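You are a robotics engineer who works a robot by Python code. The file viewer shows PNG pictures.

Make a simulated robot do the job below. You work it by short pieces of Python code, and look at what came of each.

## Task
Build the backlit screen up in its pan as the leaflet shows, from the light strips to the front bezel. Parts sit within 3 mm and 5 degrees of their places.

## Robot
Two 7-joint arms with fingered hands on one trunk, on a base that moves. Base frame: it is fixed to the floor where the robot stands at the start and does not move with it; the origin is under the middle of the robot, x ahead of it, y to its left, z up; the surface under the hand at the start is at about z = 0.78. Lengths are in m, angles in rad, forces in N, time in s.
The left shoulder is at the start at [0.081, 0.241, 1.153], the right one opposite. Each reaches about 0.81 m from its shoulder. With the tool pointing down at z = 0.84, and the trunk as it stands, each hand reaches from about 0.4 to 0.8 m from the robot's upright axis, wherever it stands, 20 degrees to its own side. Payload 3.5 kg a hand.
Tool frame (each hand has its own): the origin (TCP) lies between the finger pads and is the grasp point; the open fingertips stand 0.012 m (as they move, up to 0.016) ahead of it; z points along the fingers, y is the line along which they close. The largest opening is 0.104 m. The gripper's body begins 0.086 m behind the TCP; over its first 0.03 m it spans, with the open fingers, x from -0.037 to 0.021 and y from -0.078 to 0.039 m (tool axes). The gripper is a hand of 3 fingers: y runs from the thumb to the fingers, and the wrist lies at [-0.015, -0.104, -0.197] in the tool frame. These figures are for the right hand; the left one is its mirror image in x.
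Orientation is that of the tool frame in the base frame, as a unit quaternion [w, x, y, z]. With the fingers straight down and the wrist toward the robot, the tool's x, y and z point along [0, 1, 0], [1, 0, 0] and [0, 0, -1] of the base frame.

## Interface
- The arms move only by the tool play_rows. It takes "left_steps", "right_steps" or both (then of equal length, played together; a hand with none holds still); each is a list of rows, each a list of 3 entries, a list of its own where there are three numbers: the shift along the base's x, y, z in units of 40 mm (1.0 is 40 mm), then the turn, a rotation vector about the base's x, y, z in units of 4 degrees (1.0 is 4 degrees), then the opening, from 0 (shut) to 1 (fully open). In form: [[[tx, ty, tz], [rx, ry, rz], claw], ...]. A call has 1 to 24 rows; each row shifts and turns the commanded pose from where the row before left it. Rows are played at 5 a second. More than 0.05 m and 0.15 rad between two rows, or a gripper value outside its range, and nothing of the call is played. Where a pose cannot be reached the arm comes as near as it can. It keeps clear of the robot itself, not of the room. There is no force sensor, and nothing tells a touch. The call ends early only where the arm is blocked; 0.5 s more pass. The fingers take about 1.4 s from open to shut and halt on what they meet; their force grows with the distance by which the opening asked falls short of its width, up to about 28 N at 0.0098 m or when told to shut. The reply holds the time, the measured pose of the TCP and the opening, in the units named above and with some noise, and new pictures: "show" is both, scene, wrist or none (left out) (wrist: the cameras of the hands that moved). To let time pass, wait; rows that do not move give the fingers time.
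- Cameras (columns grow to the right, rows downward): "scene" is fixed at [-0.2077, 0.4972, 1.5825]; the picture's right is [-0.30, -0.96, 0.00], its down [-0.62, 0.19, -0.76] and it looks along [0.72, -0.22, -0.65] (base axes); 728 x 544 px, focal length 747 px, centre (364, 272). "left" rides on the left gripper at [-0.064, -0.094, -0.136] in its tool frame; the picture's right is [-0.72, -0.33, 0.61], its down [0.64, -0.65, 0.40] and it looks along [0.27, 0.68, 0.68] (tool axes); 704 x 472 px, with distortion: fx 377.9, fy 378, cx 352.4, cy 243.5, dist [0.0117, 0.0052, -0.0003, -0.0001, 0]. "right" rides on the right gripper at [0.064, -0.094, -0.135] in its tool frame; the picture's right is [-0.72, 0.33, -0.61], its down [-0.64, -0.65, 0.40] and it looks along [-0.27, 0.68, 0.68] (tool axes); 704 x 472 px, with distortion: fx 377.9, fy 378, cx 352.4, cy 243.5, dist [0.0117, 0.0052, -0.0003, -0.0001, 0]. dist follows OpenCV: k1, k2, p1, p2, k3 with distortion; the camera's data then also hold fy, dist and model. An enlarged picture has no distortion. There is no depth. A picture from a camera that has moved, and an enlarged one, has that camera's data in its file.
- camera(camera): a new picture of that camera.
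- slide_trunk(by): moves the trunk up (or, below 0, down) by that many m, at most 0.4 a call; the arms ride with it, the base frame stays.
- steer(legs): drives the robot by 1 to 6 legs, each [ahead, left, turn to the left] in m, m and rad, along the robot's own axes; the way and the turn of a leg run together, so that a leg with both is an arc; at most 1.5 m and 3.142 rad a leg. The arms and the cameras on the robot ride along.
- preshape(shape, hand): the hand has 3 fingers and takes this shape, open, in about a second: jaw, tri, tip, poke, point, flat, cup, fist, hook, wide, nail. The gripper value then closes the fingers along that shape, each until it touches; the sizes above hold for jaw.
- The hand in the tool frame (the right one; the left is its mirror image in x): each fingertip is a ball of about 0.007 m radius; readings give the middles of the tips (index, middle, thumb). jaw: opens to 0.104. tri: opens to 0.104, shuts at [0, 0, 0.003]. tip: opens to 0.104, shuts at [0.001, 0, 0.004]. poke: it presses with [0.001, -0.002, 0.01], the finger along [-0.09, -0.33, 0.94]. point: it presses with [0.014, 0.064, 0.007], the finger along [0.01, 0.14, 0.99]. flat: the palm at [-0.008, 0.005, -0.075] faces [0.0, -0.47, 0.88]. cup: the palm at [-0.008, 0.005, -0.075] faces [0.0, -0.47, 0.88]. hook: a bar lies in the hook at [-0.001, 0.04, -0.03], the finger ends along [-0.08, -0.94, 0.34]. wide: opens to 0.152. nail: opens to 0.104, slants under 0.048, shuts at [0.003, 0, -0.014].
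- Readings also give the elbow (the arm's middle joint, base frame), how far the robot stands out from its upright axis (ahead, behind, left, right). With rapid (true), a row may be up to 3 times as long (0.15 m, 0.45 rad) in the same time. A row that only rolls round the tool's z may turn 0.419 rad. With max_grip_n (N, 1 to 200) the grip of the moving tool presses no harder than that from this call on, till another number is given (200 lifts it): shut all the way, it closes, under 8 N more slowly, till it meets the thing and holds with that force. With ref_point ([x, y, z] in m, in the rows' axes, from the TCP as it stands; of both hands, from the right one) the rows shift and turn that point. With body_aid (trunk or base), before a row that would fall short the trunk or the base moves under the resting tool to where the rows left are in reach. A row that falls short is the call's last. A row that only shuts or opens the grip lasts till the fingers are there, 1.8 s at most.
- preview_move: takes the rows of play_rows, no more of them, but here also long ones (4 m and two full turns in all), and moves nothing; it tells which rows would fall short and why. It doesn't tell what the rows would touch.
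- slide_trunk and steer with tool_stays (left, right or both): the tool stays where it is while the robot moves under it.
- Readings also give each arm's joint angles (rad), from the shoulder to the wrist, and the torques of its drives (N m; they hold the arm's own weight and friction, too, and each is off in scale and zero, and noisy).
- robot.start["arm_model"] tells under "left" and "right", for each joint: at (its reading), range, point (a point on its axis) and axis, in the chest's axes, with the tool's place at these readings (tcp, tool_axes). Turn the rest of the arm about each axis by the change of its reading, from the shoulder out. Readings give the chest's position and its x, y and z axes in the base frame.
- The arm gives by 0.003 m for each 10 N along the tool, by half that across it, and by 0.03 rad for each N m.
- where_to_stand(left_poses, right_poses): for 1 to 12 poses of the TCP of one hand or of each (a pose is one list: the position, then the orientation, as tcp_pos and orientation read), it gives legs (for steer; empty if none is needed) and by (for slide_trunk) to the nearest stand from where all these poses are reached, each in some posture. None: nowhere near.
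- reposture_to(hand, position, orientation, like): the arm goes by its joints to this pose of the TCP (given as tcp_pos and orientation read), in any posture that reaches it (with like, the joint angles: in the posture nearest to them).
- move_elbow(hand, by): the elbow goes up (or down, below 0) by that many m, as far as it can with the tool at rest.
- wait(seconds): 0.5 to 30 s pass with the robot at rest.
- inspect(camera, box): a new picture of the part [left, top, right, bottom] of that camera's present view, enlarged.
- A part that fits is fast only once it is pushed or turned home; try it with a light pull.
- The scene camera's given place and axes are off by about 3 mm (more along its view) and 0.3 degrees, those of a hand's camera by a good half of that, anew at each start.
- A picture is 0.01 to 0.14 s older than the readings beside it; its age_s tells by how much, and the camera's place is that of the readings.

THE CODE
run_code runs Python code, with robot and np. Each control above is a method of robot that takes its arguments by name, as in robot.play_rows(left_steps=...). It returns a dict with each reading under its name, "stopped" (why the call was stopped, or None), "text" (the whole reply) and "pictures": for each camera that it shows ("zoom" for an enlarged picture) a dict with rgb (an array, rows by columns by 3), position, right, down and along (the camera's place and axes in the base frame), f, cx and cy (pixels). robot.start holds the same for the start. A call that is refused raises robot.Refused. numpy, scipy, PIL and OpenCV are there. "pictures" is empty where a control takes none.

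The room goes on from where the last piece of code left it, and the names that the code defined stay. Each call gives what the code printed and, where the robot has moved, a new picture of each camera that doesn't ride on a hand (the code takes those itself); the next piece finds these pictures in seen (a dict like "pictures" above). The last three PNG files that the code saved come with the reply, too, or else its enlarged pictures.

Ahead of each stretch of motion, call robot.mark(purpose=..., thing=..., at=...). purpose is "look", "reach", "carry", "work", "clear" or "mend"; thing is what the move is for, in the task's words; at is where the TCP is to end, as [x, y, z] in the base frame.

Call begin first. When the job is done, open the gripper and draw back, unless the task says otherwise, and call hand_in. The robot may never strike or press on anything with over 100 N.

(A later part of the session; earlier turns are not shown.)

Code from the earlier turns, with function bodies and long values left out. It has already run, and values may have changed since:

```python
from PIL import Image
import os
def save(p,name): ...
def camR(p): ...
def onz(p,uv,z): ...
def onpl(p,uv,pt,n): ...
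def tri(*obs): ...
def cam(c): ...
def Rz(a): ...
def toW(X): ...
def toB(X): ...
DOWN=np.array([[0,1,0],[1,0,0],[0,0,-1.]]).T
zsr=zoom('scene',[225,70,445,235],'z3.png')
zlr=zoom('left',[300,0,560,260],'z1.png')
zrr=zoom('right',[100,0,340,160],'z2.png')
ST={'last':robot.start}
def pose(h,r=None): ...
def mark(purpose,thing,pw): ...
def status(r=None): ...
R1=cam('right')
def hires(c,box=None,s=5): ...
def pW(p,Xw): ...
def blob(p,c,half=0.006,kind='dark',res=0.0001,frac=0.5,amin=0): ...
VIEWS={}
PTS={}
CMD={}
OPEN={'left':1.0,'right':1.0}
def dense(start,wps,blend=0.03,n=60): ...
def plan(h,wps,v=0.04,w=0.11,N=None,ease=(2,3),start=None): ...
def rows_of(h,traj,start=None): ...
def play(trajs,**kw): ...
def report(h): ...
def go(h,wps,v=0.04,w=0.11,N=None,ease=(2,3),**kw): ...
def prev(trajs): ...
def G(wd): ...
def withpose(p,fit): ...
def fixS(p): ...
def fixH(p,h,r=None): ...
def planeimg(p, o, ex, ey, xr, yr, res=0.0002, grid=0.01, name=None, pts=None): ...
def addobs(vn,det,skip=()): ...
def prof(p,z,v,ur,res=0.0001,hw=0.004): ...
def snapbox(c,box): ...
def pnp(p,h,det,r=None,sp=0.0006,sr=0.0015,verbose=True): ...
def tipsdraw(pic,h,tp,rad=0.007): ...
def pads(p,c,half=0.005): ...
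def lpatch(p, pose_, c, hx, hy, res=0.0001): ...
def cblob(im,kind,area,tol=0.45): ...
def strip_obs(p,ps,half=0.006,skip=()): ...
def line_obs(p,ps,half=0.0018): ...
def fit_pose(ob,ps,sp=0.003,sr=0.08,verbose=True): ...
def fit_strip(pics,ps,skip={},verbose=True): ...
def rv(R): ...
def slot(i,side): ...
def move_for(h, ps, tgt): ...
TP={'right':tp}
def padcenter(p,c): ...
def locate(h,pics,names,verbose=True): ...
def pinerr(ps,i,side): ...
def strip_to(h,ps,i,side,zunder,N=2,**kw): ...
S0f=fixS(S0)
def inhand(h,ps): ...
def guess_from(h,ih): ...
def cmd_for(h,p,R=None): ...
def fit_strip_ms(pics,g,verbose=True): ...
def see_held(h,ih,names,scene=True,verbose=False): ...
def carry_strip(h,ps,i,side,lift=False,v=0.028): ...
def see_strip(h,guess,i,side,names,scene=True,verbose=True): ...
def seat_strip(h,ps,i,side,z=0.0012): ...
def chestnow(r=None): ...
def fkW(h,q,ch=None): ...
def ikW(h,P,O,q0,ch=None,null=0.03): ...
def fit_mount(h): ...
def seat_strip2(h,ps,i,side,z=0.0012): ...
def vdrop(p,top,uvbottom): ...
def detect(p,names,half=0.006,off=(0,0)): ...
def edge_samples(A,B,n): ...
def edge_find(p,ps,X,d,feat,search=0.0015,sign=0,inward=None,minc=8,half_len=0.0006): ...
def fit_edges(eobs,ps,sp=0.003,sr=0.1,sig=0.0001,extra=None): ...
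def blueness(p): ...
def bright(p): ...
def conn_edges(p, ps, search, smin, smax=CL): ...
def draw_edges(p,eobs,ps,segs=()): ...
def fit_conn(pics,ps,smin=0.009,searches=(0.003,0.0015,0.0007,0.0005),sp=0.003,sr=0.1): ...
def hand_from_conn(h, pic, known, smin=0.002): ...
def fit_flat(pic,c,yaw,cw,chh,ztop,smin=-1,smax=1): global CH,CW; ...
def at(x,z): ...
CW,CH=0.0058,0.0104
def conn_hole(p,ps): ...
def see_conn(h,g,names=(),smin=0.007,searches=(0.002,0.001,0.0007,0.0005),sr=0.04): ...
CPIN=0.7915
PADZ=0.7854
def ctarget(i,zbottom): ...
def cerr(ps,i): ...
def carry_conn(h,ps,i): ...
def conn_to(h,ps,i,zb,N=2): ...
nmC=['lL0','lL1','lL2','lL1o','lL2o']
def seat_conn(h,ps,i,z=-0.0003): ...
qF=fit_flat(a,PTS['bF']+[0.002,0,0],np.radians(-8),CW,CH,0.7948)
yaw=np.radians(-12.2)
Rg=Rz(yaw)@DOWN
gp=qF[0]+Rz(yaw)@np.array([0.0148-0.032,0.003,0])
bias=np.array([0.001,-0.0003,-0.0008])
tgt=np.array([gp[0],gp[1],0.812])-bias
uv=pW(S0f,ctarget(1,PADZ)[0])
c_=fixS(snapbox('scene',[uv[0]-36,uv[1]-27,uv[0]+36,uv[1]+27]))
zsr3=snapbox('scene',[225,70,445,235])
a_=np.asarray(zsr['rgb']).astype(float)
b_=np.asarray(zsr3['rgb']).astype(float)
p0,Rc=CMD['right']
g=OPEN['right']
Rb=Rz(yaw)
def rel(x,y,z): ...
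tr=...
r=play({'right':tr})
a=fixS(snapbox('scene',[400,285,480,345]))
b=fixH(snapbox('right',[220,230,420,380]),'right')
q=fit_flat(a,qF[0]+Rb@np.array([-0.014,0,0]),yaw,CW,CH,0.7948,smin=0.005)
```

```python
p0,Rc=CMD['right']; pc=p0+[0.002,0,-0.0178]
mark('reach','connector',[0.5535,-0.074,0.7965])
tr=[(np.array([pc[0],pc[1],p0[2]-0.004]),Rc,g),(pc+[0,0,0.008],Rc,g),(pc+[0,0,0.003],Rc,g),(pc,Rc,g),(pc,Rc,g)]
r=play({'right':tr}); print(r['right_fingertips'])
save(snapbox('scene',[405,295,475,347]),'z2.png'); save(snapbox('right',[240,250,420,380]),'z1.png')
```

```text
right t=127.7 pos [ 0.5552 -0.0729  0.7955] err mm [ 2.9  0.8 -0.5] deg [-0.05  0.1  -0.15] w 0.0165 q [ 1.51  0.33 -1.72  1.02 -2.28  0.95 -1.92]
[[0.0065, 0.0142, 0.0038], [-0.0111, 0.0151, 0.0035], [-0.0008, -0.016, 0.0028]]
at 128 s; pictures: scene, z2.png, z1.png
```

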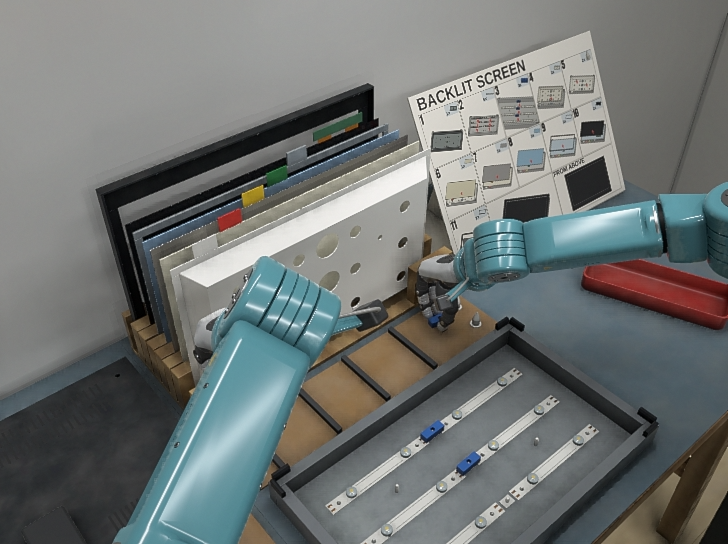

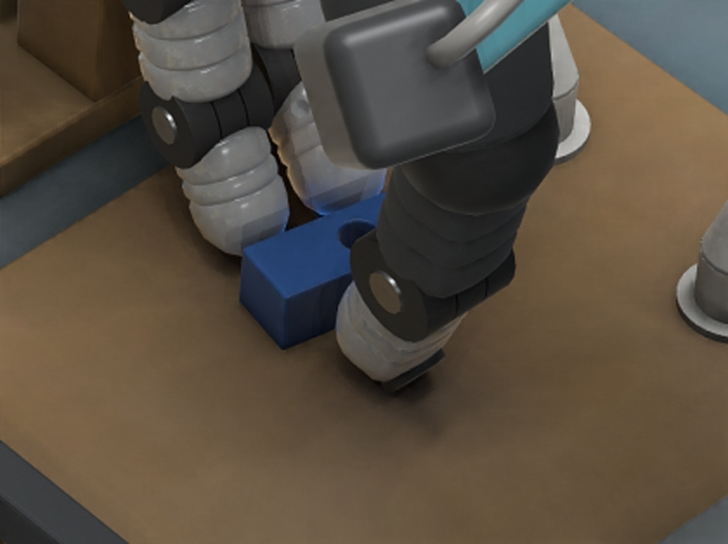

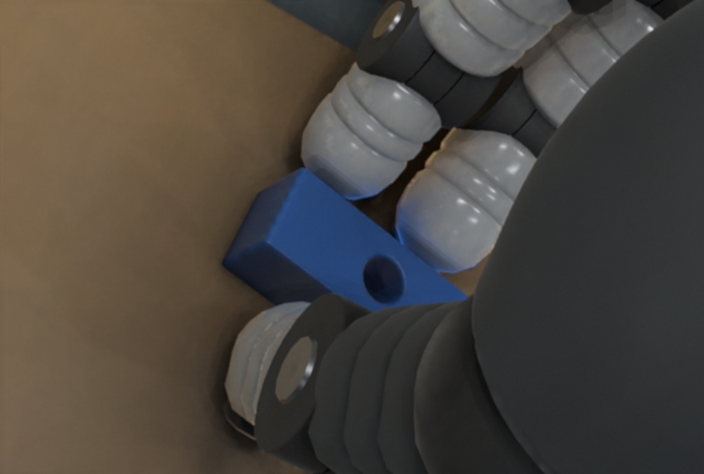

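```python
pc,Rc=CMD['right']
r=play({'right':[(pc,Rc,0.0)]},max_grip_n=6)
ps,ih=see_conn('right',(q[0]+[0.0005,0,0],Rz(yaw)))
```

```text
right t=128.6 pos [ 0.555  -0.073   0.7953] err mm [ 2.7  0.7 -0.7] deg [-0.11  0.2  -0.15] w 0.0089 q [ 1.51  0.33 -1.72  1.02 -2.28  0.95 -1.92]
conn [ 0.5527 -0.0771  0.7942] [ -0.57   2.49 -15.08] holes [] med res 0.034 
 in hand [-0.0045 -0.0014  0.0011] [ 2.23 -0.68  2.73] [[0.0066, 0.0119, 0.0044], [-0.011, 0.0113, 0.0039], [0.0001, -0.0121, 0.0032]]
at 129 s; pictures: scene, z1.png, z2.png
```

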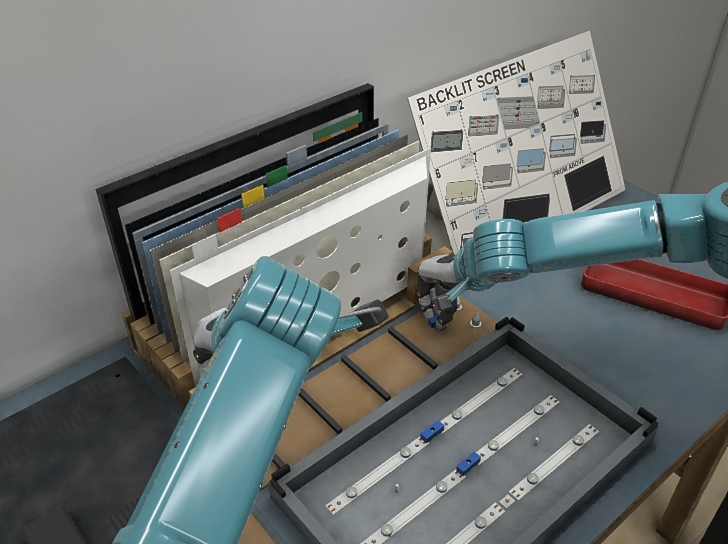

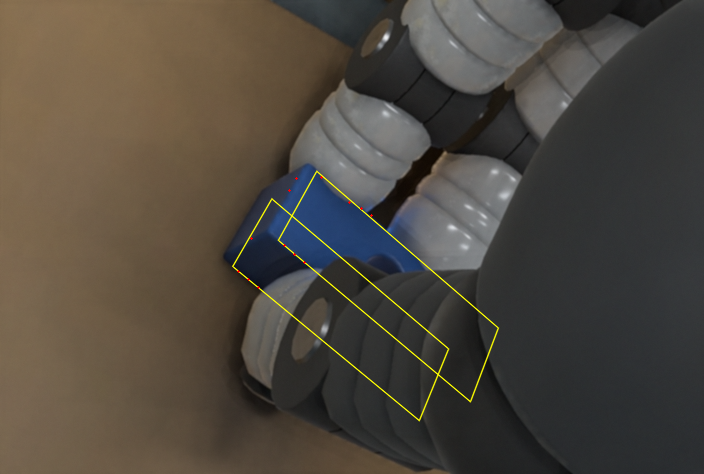

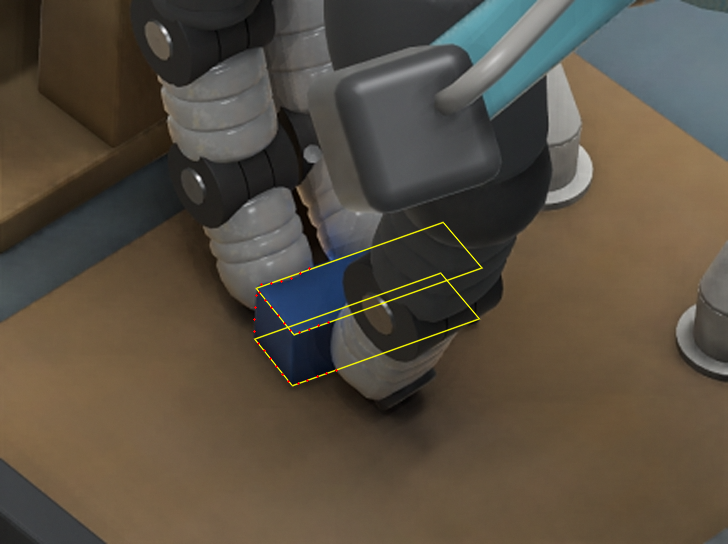

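```python
mark('carry','connector',[0.28,0.082,0.798])
ih=(np.array([-0.0028,-0.0013,0.0012]),ih[1]); TP['right']=(CMD['right'][0]+np.array([0.0013,0,-0.0003]),CMD['right'][1])
ps=(TP['right'][0]+TP['right'][1]@ih[0],TP['right'][1]@ih[1])
tgt=ctarget(0,CPIN+0.003); pc,Rc=move_for('right',ps,tgt); p0,R0_=CMD['right']
wps=[([p0[0]-0.004,p0[1],0.846],R0_,0,0.015),([pc[0]+0.006,pc[1],0.842],Rc,0,0.02),(pc,Rc,0)]
out=prev({'right':plan('right',wps,v=0.03,ease=(3,3))})
if 'every row' in out['text']:
    go('right',wps,v=0.03,ease=(3,3))
    ps,ih=see_conn('right',tgt,nmC); cerr(ps,0)
    big=withpose(snapbox('right',[150,60,450,260]),(ST['use'][0]['position'],camR(ST['use'][0]))); save(big,'z3.png')
```

```text
every row is in reach
right fingertips at the last pose, as now bent (base frame): [[0.234, 0.196, 0.802], [0.24, 0.18, 0.802], [0.215, 0.18, 0.802]]
right t=132.2 pos [0.2819 0.0831 0.8069] err mm [4.  1.2 0.4] deg [-0.2   0.07 -0.29] w 0.0072 q [ 1.45  0.28 -1.87  2.09 -2.66  1.59 -1.25]
pnp {'lL0': 0.1, 'lL1': 0.02, 'lL2': 0.02} 
  tcp [0.2812 0.0829 0.8062] vs reading mm [-0.64 -0.24 -0.69] vs cmd mm [ 3.38  1.   -0.27] rot vs cmd deg [-0.21  0.09 -0.33]
conn [0.2799 0.08   0.8042] [-0.43 -0.38 -0.71] holes [np.float64(0.88)] med res 0.08 
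 in hand [-0.0029 -0.0015  0.0019] [ 1.77 -0.91  3.02] [[0.0051, 0.0108, 0.0041], [-0.011, 0.0113, 0.0039], [0.0001, -0.0121, 0.0032]]
  bottom of hole vs pin du,dv mm [1.96 0.84] over pin top 2.34 over pad 8.44 deg [-0.43 -0.38 -0.71]
at 132 s; pictures: scene, z1.png, z2.png, z3.png
```

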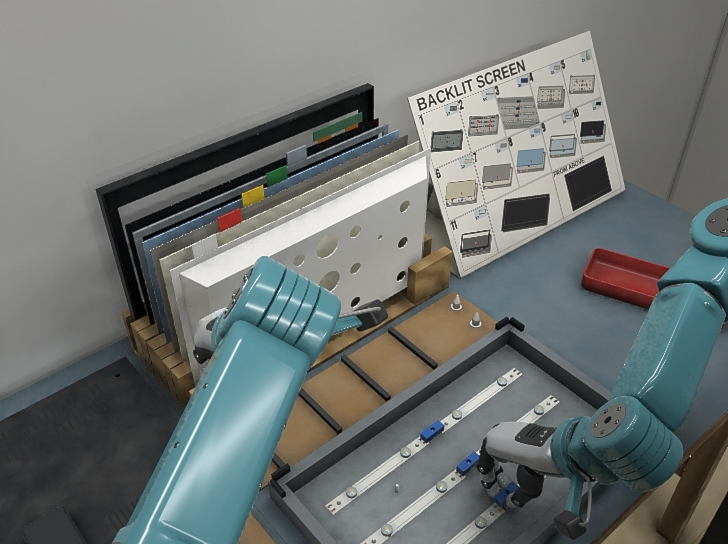

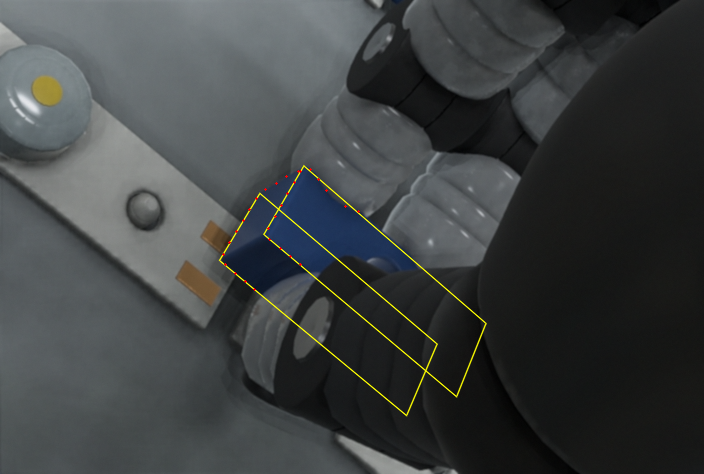

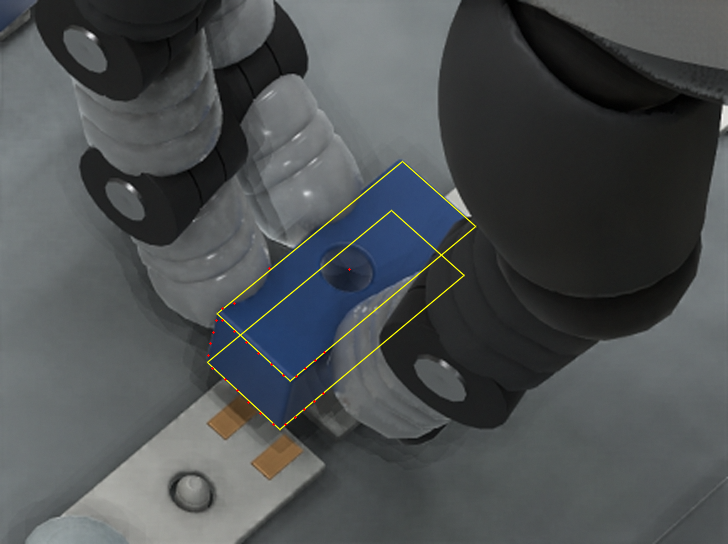

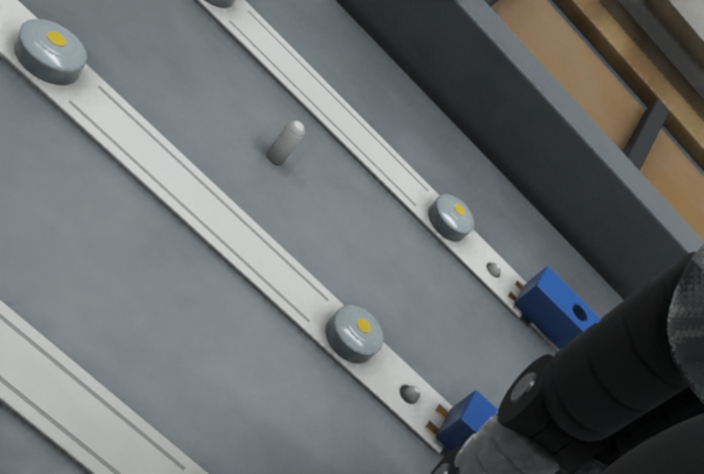

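```python
cf_=(ST['use'][0]['position'],camR(ST['use'][0]))
w_=withpose(snapbox('right',[330,150,430,260]),cf_)
for i in (2,1):
    uv=pW(S0f,ctarget(i,PADZ)[0]); c_=fixS(snapbox('scene',[uv[0]-36,uv[1]-27,uv[0]+36,uv[1]+27])); q=ctarget(i,PADZ)
    for s_ in (0.0015,0.001,0.0006):
        eo=conn_edges(c_,q,s_,0.0 if i==2 else 0.006)+conn_edges(w_,q,s_,0.0 if i==2 else 0.010); q,res=fit_edges(eo,q,0.003,0.03)
    print(i,q[0],rv(q[1]),'bottom over pad mm',round((q[0][2]-CH-PADZ)*1e3,2),np.median(np.abs(res))*1e3)
tgt=conn_to('right',ps,0,CPIN+0.001)
ps,ih=see_conn('right',tgt,nmC); cerr(ps,0)
```

```text
2 [0.4079 0.0789 0.7968] [0.11 0.16 0.69] bottom over pad mm 0.97 0.11061793944189245
1 [0.3429 0.079  0.7966] [0.73 0.34 1.46] bottom over pad mm 0.78 0.0892600301730475
right t=132.9 pos [0.2782 0.0803 0.8054] err mm [ 2.2 -0.7  0.2] deg [-0.44 -0.03  0.17] w 0.0072 q [ 1.45  0.3  -1.88  2.1  -2.67  1.57 -1.25]
pnp {'lL0': 0.07, 'lL1': 0.01, 'lL2': 0.06} 
  tcp [0.2781 0.081  0.8046] vs reading mm [-0.04  0.75 -0.76] vs cmd mm [ 2.17  0.04 -0.52] rot vs cmd deg [-0.45  0.01  0.08]
conn [0.2769 0.0781 0.8027] [-0.11 -0.13  1.12] holes [np.float64(0.9)] med res 0.074 
 in hand [-0.0029 -0.0015  0.0019] [ 1.72 -0.78  2.23] [[0.0051, 0.0108, 0.0041], [-0.011, 0.0113, 0.0039], [0.0001, -0.0121, 0.0032]]
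  bottom of hole vs pin du,dv mm [-1.17 -0.97] over pin top 0.8 over pad 6.9 deg [-0.11 -0.13  1.12]
at 133 s; pictures: scene, z1.png, z2.png
```

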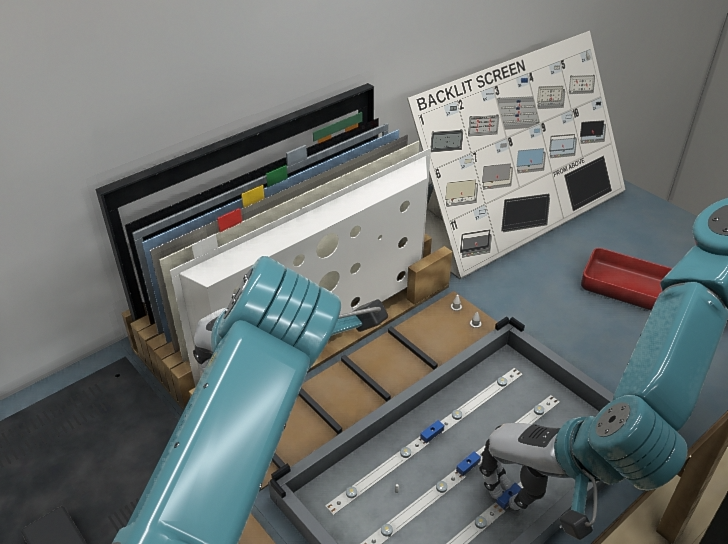

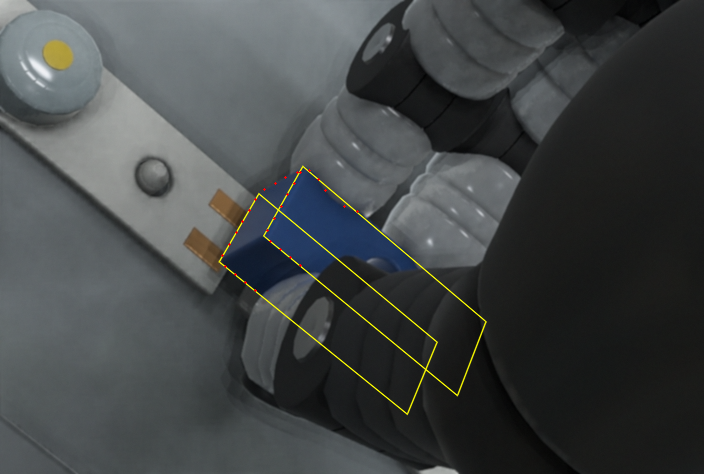

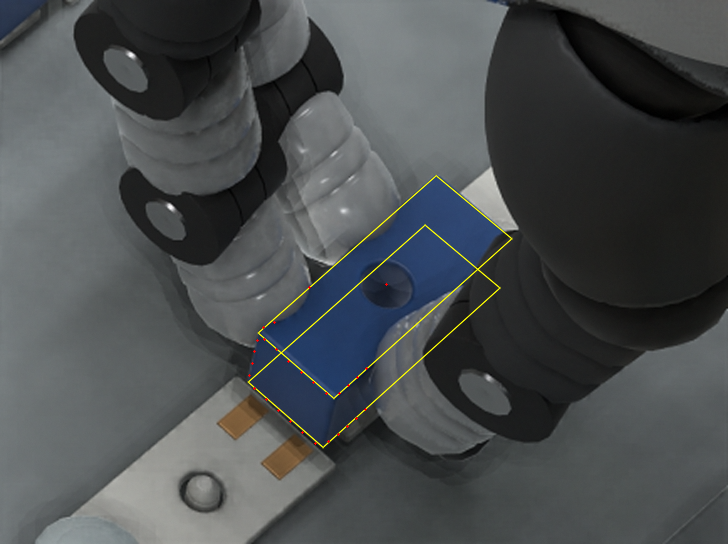

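```python
big=withpose(big,cf_); s_=fixS(snapbox('scene',[385,415,485,500]))
for i in (2,1):
    c,Rs_=slot(i,'L'); q=(np.array([c[0],c[1],0.7856]),Rs_)
    for it in range(3):
        ob=[o for p in (big,s_) for o in strip_obs(p,q,skip=('holeL','holeR','padFR','padNR'))+line_obs(p,q)]; q=fit_pose(ob,q,sr=0.002,verbose=(it==2))
    print(i,q[0],rv(q[1]))
    for n in ('lL%d'%i,):
        x,y=blob(big,PTS[n],0.006,'yellow'),blob(s_,PTS[n],0.006,'yellow'); print(n,toW(tri((big,pW(big,x[0])),(s_,pW(s_,y[0])))[0]))
save(w_,'z1.png')
```

```text
{'ledR': 0.14, 'ln+5+31': 0.02, 'ln+5+25': 0.02, 'ln+5+19': 0.0, 'ln+5-19': 0.04, 'ln+5-25': 0.01, 'ln+5-31': 0.0, 'ln-5+31': 0.02, 'ln-5+25': 0.02, 'ln-5+19': 0.02, 'ln-5-19': 0.05, 'ln-5-25': 0.01, 'ln-5-31': 0.01}
2 [0.4083 0.1709 0.7857] [-0.   -0.15 -0.12]
lL2 [0.4084 0.1258 0.7921]
{'ledL': 0.28, 'ledR': 0.15, 'ln+5+31': 0.01, 'ln+5+25': 0.01, 'ln+5+19': 0.0, 'ln+5-19': 0.02, 'ln+5-25': 0.01, 'ln+5-31': 0.01, 'ln-5+31': 0.03, 'ln-5+25': 0.04, 'ln-5+19': 0.04, 'ln-5-19': 0.07, 'ln-5-25': 0.07, 'ln-5-31': 0.05}
1 [0.3428 0.1715 0.7855] [-0.17 -0.31 -0.47]
lL1 [0.3424 0.1265 0.7922]
at 133 s; pictures: z1.png
```

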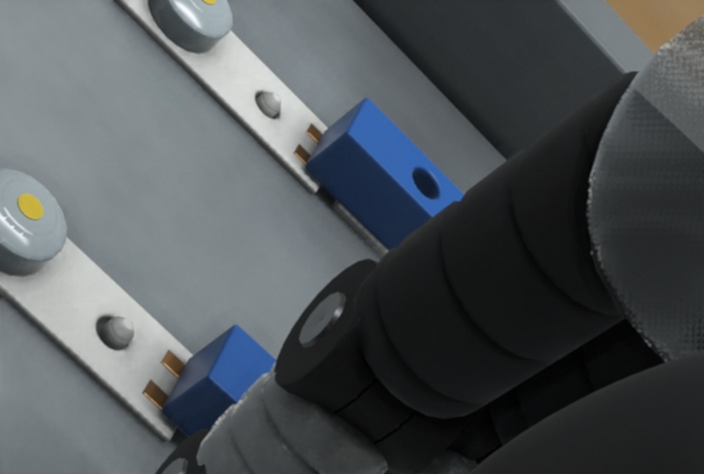

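```python
ps_=(ps[0]+np.array([0.0004,0.0003,0]),ps[1])
tgt=seat_conn('right',ps_,0,z=0.0003)
ps,ih=see_conn('right',ctarget(0,PADZ+0.001),nmC); cerr(ps,0)
uv=pW(S0f,ctarget(0,PADZ)[0]); boxc=[uv[0]-36,uv[1]-27,uv[0]+36,uv[1]+27]; c0_=fixS(snapbox('scene',boxc))
```

```text
right t=133.9 pos [0.2796 0.0813 0.7995] err mm [ 2.8 -0.3  0.9] deg [-0.08  0.02  0.04] w 0.0072 q [ 1.44  0.29 -1.88  2.09 -2.68  1.58 -1.24]
pnp {'lL0': 0.1, 'lL1': 0.05, 'lL2': 0.03} 
  tcp [0.2786 0.0811 0.7996] vs reading mm [-0.99 -0.16  0.1 ] vs cmd mm [ 1.78 -0.48  1.04] rot vs cmd deg [-0.08 -0.02  0.02]
conn [0.2771 0.0786 0.7983] [ 1.34 -0.63 -0.35] holes [np.float64(0.94)] med res 0.051 
 in hand [-0.0024 -0.0016  0.0012] [1.11 0.18 2.45] [[0.0051, 0.0108, 0.0041], [-0.011, 0.0113, 0.0039], [0.0001, -0.0121, 0.0032]]
  bottom of hole vs pin du,dv mm [-0.85 -0.16] over pin top -3.57 over pad 2.53 deg [ 1.34 -0.63 -0.35]
at 134 s; pictures: scene, z1.png, z2.png
```

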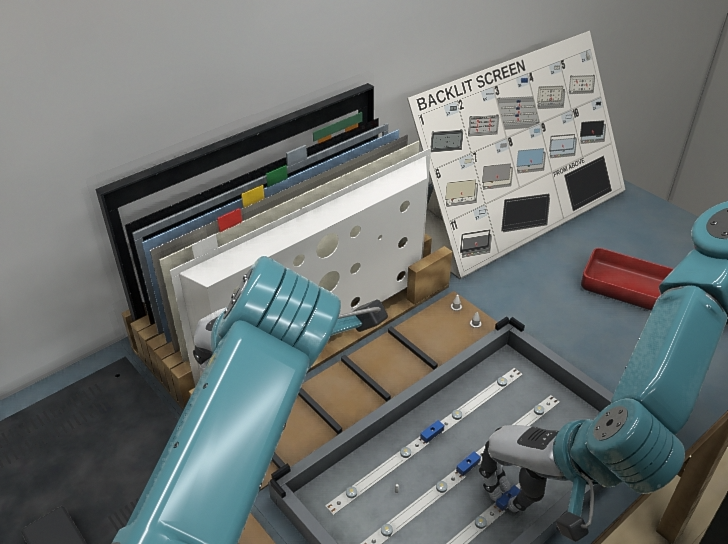

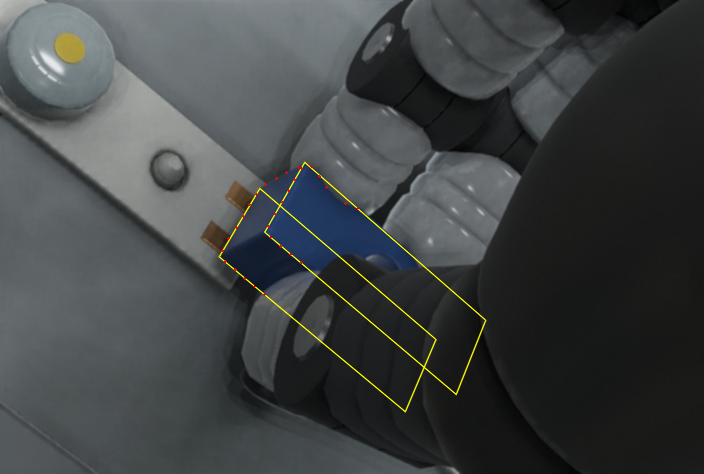

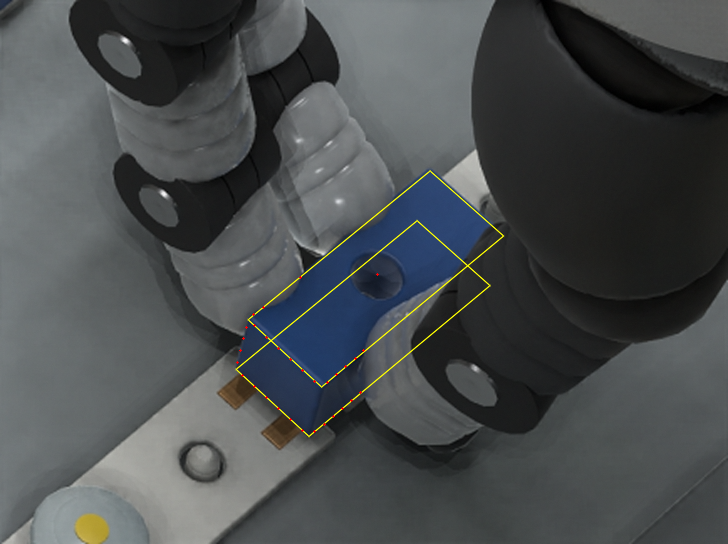

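```python
mark('work','connector',[0.279,0.081,0.796])
p0,Rc=CMD['right']; pc=p0+[0.0006,0.0002,-0.0042]
r=play({'right':[(p0+[0.0006,0.0002,-0.0015],Rc,0.),(p0+[0.0006,0.0002,-0.003],Rc,0.),(pc,Rc,0.)]},max_grip_n=12)
ps,ih=see_conn('right',ctarget(0,PADZ+0.001),nmC); cerr(ps,0); print(r['right_joint torques'])
```

```text
right t=134.7 pos [0.2798 0.0815 0.797 ] err mm [ 2.4 -0.3  2.6] deg [-0.18 -0.05  0.04] w 0.0073 q [ 1.44  0.29 -1.88  2.08 -2.68  1.57 -1.24]
pnp {'lL0': 0.08, 'lL1': 0.04, 'lL2': 0.03} 
  tcp [0.2796 0.0817 0.7972] vs reading mm [-0.19  0.21  0.24] vs cmd mm [ 2.2  -0.07  2.88] rot vs cmd deg [-0.17 -0.07 -0.03]
conn [0.2778 0.0794 0.797 ] [-0.35  0.79 -0.22] holes [np.float64(1.0)] med res 0.065 
 in hand [-0.0023 -0.0019  0.0001] [ 2.61 -1.39  2.26] [[0.0065, 0.0104, 0.0041], [-0.01, 0.0099, 0.0033], [0.0003, -0.0113, 0.0025]]
  bottom of hole vs pin du,dv mm [-0.37  0.28] over pin top -4.88 over pad 1.22 deg [-0.35  0.79 -0.22]
[7.99, -0.77, 2.94, 1.13, 0.16, 0.1, -0.02]
at 135 s; pictures: scene, z1.png, z2.png
```

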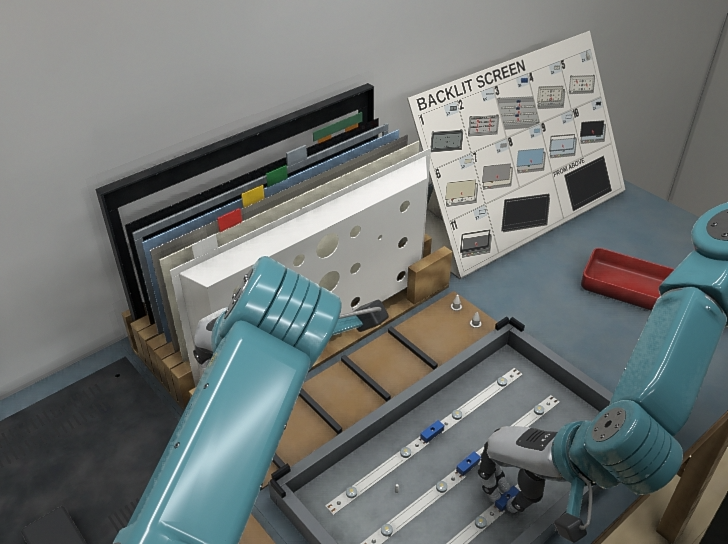

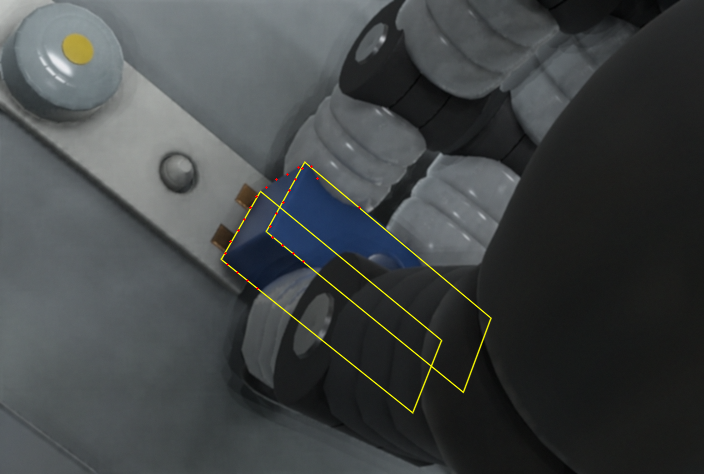

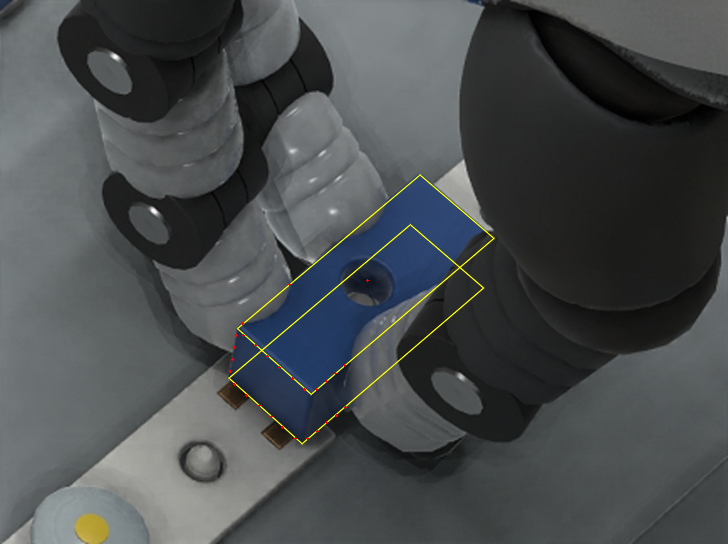

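```python
cf2=(ST['use'][0]['position'],camR(ST['use'][0]))
uv=pW(withpose(R1,cf2),[0.402,0.088,0.789]); print(uv)
w2=withpose(snapbox('right',[uv[0]-45,uv[1]-30,uv[0]+45,uv[1]+30]),cf2); save(w2,'z1.png')
uv=pW(S0f,ctarget(2,PADZ)[0]); c_=fixS(snapbox('scene',[uv[0]-36,uv[1]-27,uv[0]+36,uv[1]+27]))
ims=[planeimg(p_,[0.402,0,0],[0,-1,0],[0,0,1],(-0.105,-0.06),(0.779,0.801),0.00005,grid=0.002) for p_ in (w2,c_)]
Image.fromarray(np.vstack(ims)).save('o1.png')
```

```text
[386.5044 183.359 ]
at 135 s; pictures: z1.png, o1.png
```

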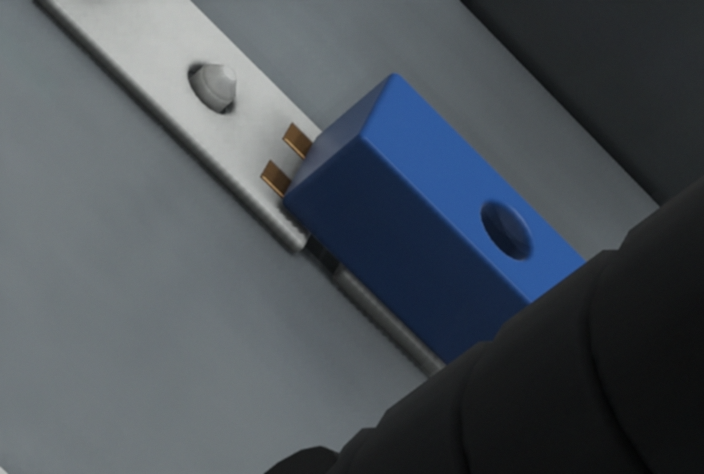

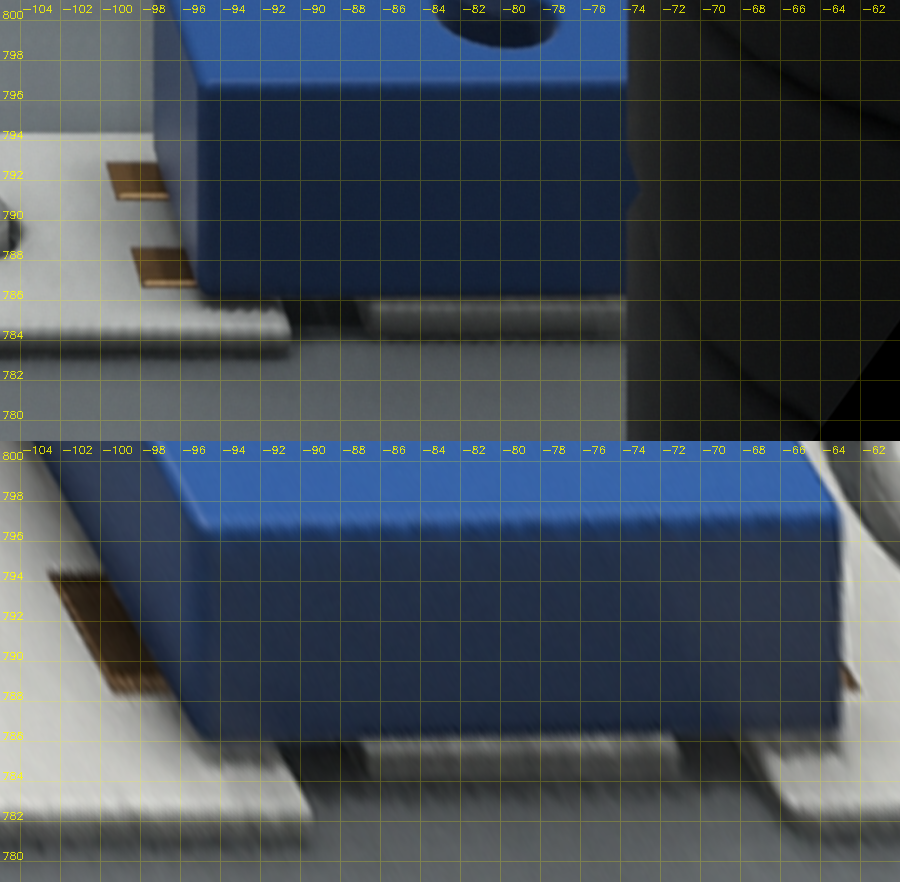

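```python
p0,Rc=CMD['right']
mark('clear','connector',[0.36,-0.22,0.99])
r=play({'right':[(p0+[0,0,0.0025],Rc,G(0.018))]},max_grip_n=200)
r=go('right',[([p0[0],p0[1],0.86],Rc,G(0.018),0.03),([0.36,-0.22,0.99],DOWN,G(0.022))],v=0.042)
uv=pW(S0f,ctarget(1,PADZ)[0]); c_=fixS(snapbox('scene',[uv[0]-70,uv[1]-52,uv[0]+70,uv[1]+52]))
CH=0.0106
for i in range(3): fit_flat(c_,ctarget(i,PADZ)[0],0,CW,CH,0.7968)
save(c_,'z1.png')
SR=fixS(hires('scene',[85,75,445,330],4)); save(SR,'z2.png')
save(cam('right'),'r.png')
```

```text
right t=135.4 pos [0.2799 0.0809 0.7966] err mm [ 2.5 -0.9 -0.3] deg [-0.31  0.14 -0.06] w 0.0105 q [ 1.44  0.29 -1.88  2.08 -2.68  1.57 -1.24]
right t=138.5 pos [ 0.3621 -0.2227  0.9904] err mm [ 2.1 -2.7  0.4] deg [ 0.03  0.16 -0.22] w 0.0214 q [ 1.86  1.29 -1.58  2.15 -1.99  1.23 -2.21]
flat [0.278  0.0791 0.7968] [-0.    0.    0.13] med 0.055927001576712265
flat [0.343  0.079  0.7968] [-0.   -0.    1.84] med 0.05066281333799746
flat [0.408  0.0789 0.7968] [-0.   -0.    0.88] med 0.07485445587442006
at 139 s; pictures: scene, z1.png, z2.png, r.png
```

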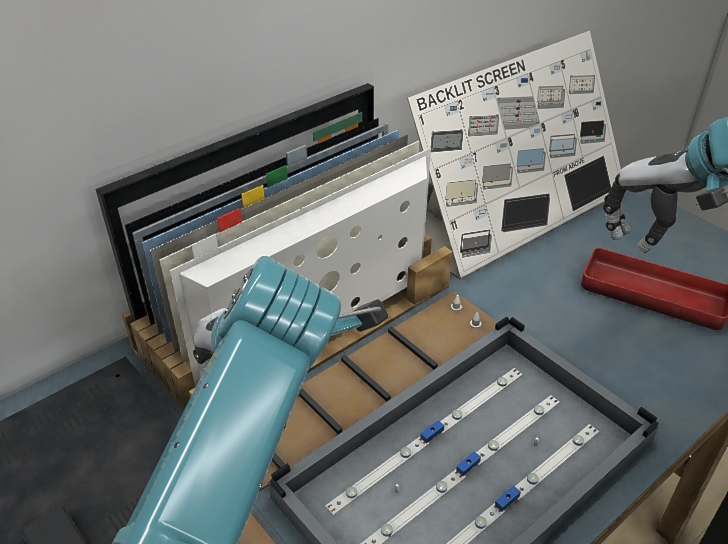

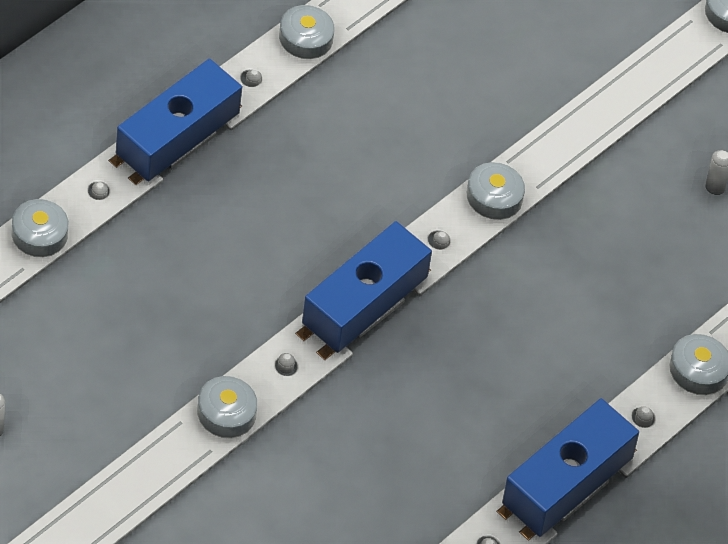

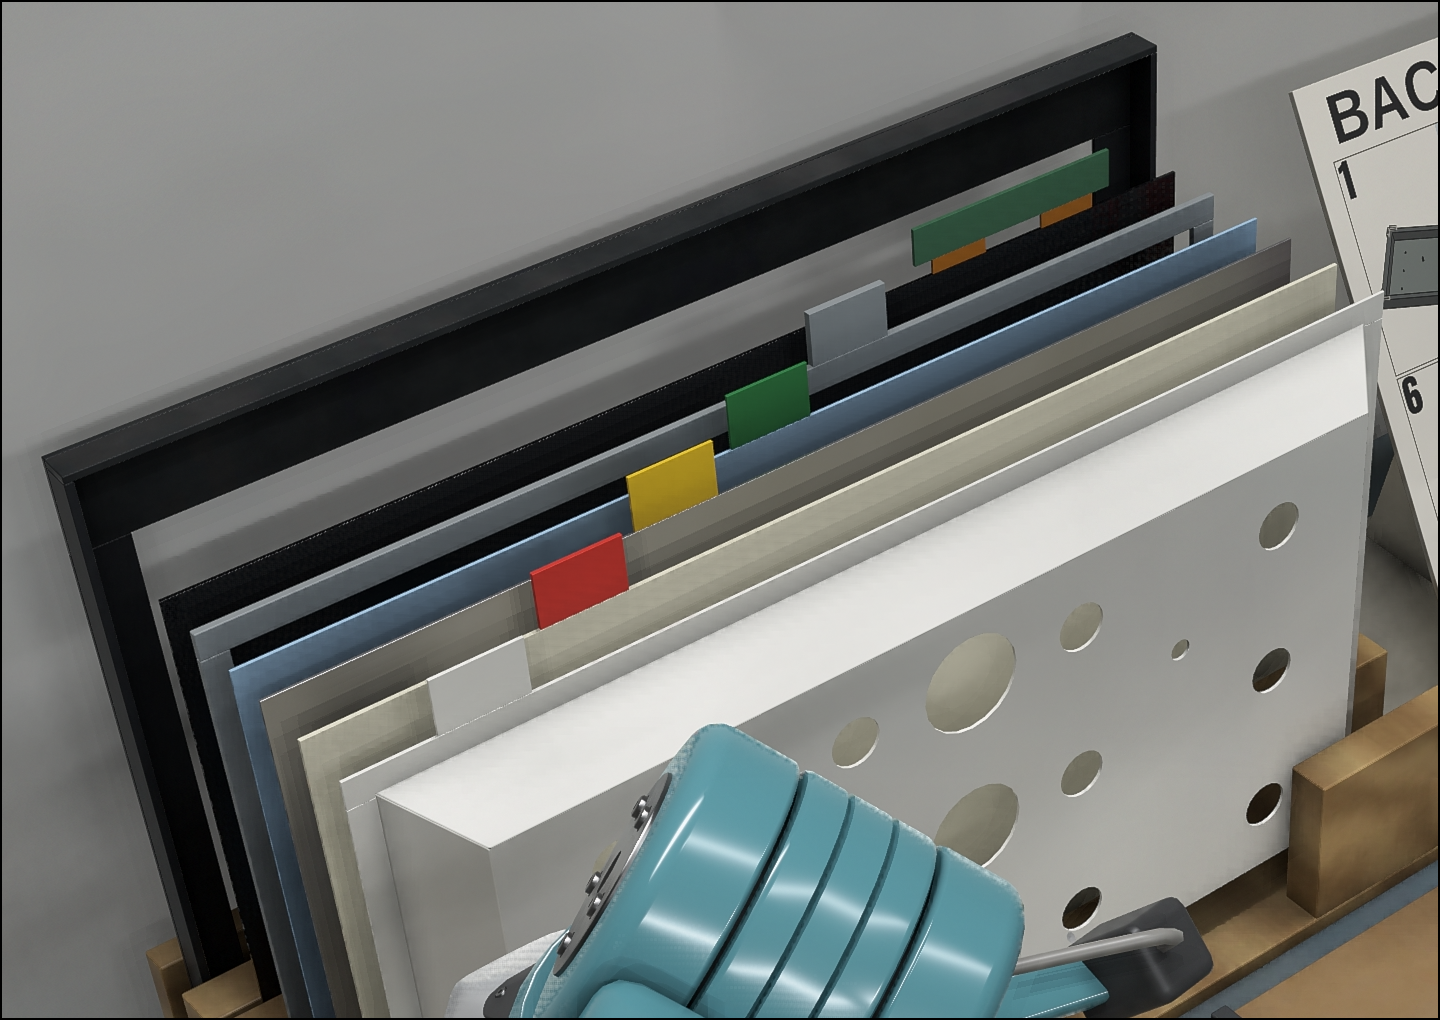

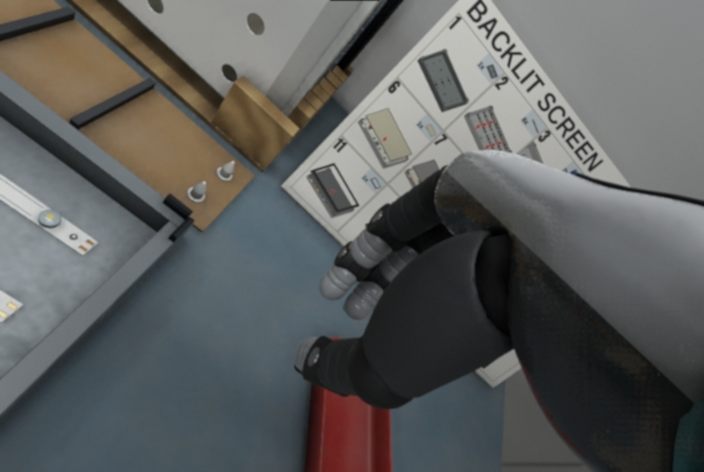

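```python
zrrf=withpose(zrr,VIEWS['R0']['fit']); zsrf=fixS(zsr); R1r=withpose(R1,VIEWS['R1']['fit']); zlrf=withpose(zlr,VIEWS['L0']['fit'])
RC={}
for nm_,a,b in [('refl',(1383,292),(451,328)),('diff',(1336,266),(465,266)),('gray',(1291,239),(477,212)),('blue',(1257,219),(487,172)),('frame',(1214,196),(497,123)),('panel',(1175,173),(507,84)),('floorTR',(1368,412),(276,403))]:
    X,e=tri((SR,a),(zrrf,b)); RC[nm_]=toW(X); print(nm_,RC[nm_],e)
for nm_,a in [('refl',(341,782)),('diff',(299,740)),('gray',(261,701)),('blue',(230,671)),('frame',(192,635)),('panel',(160,603))]:
    print(nm_,'left corner',toW(onz(SR,a,RC[nm_][2])))
for nm_,uvs in [('refl',[(428,681),(525,635),(438,736),(531,690)]),('diff',[(532,573),(622,536),(540,629),(629,589)]),('gray',[(628,478),(712,441),(635,531),(717,494)]),('blue',[(726,395),(806,363),(731,448),(809,413)]),('frame',[(809,313),(885,283),(812,366),(888,333)]),('panel',[(914,231),(1108,150),(915,265),(1108,185)])]:
    print(nm_,'tab',[toW(onpl(SR,uv,toB(RC[nm_]),toB([1,0,0]))) for uv in uvs])
planeimg(SR,[RC['floorTR'][0],0,0],[0,-1,0],[0,0,1],(-0.30,0.14),(0.78,1.06),0.0004,grid=0.02,name='o1.png')
L3=hires('left',[200,0,520,200],4); save(L3,'z1.png')
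```

```text
refl [ 0.6445 -0.1294  1.0286] [0.0003 0.0003]
diff [ 0.6687 -0.1293  1.0287] [0.0005 0.0005]
gray [ 0.6923 -0.1292  1.029 ] [0.0002 0.0002]
blue [ 0.7109 -0.1294  1.0291] [0.0002 0.0002]
frame [ 0.7341 -0.1289  1.0293] [0.0006 0.0006]
panel [ 0.7568 -0.1295  1.0288] [0.0003 0.0003]
floorTR [ 0.6187 -0.0992  1.0033] [0.0001 0.0001]
refl left corner [0.645  0.2861 1.0286]
diff left corner [0.6697 0.2861 1.0287]
gray left corner [0.6929 0.286  1.029 ]
blue left corner [0.7117 0.2862 1.0291]
frame left corner [0.7351 0.2867 1.0293]
panel left corner [0.7569 0.2864 1.0288]
refl tab [array([0.6445, 0.2543, 1.0495]), array([0.6445, 0.2217, 1.0499]), array([0.6445, 0.2545, 1.0291]), array([0.6445, 0.2227, 1.0298])]
diff tab [array([0.6687, 0.2042, 1.0505]), array([0.6687, 0.1724, 1.0493]), array([0.6687, 0.2045, 1.0295]), array([0.6687, 0.1724, 1.0291])]
gray tab [array([0.6923, 0.1546, 1.0504]), array([0.6923, 0.1229, 1.0505]), array([0.6923, 0.1546, 1.0301]), array([0.6923, 0.1231, 1.0301])]
blue tab [array([0.7109, 0.1046, 1.0509]), array([0.7109, 0.0727, 1.0499]), array([0.7109, 0.1048, 1.0303]), array([0.7109, 0.0732, 1.0305])]
frame tab [array([0.7341, 0.0546, 1.051 ]), array([0.7341, 0.0226, 1.0502]), array([0.7341, 0.0551, 1.0302]), array([0.7341, 0.0226, 1.0303])]
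panel tab [array([ 0.7568, -0.0071,  1.0494]), array([ 0.7568, -0.0966,  1.0497]), array([ 0.7568, -0.0068,  1.0359]), array([ 0.7568, -0.0965,  1.0353])]
at 139 s; pictures: o1.png, z1.png
```

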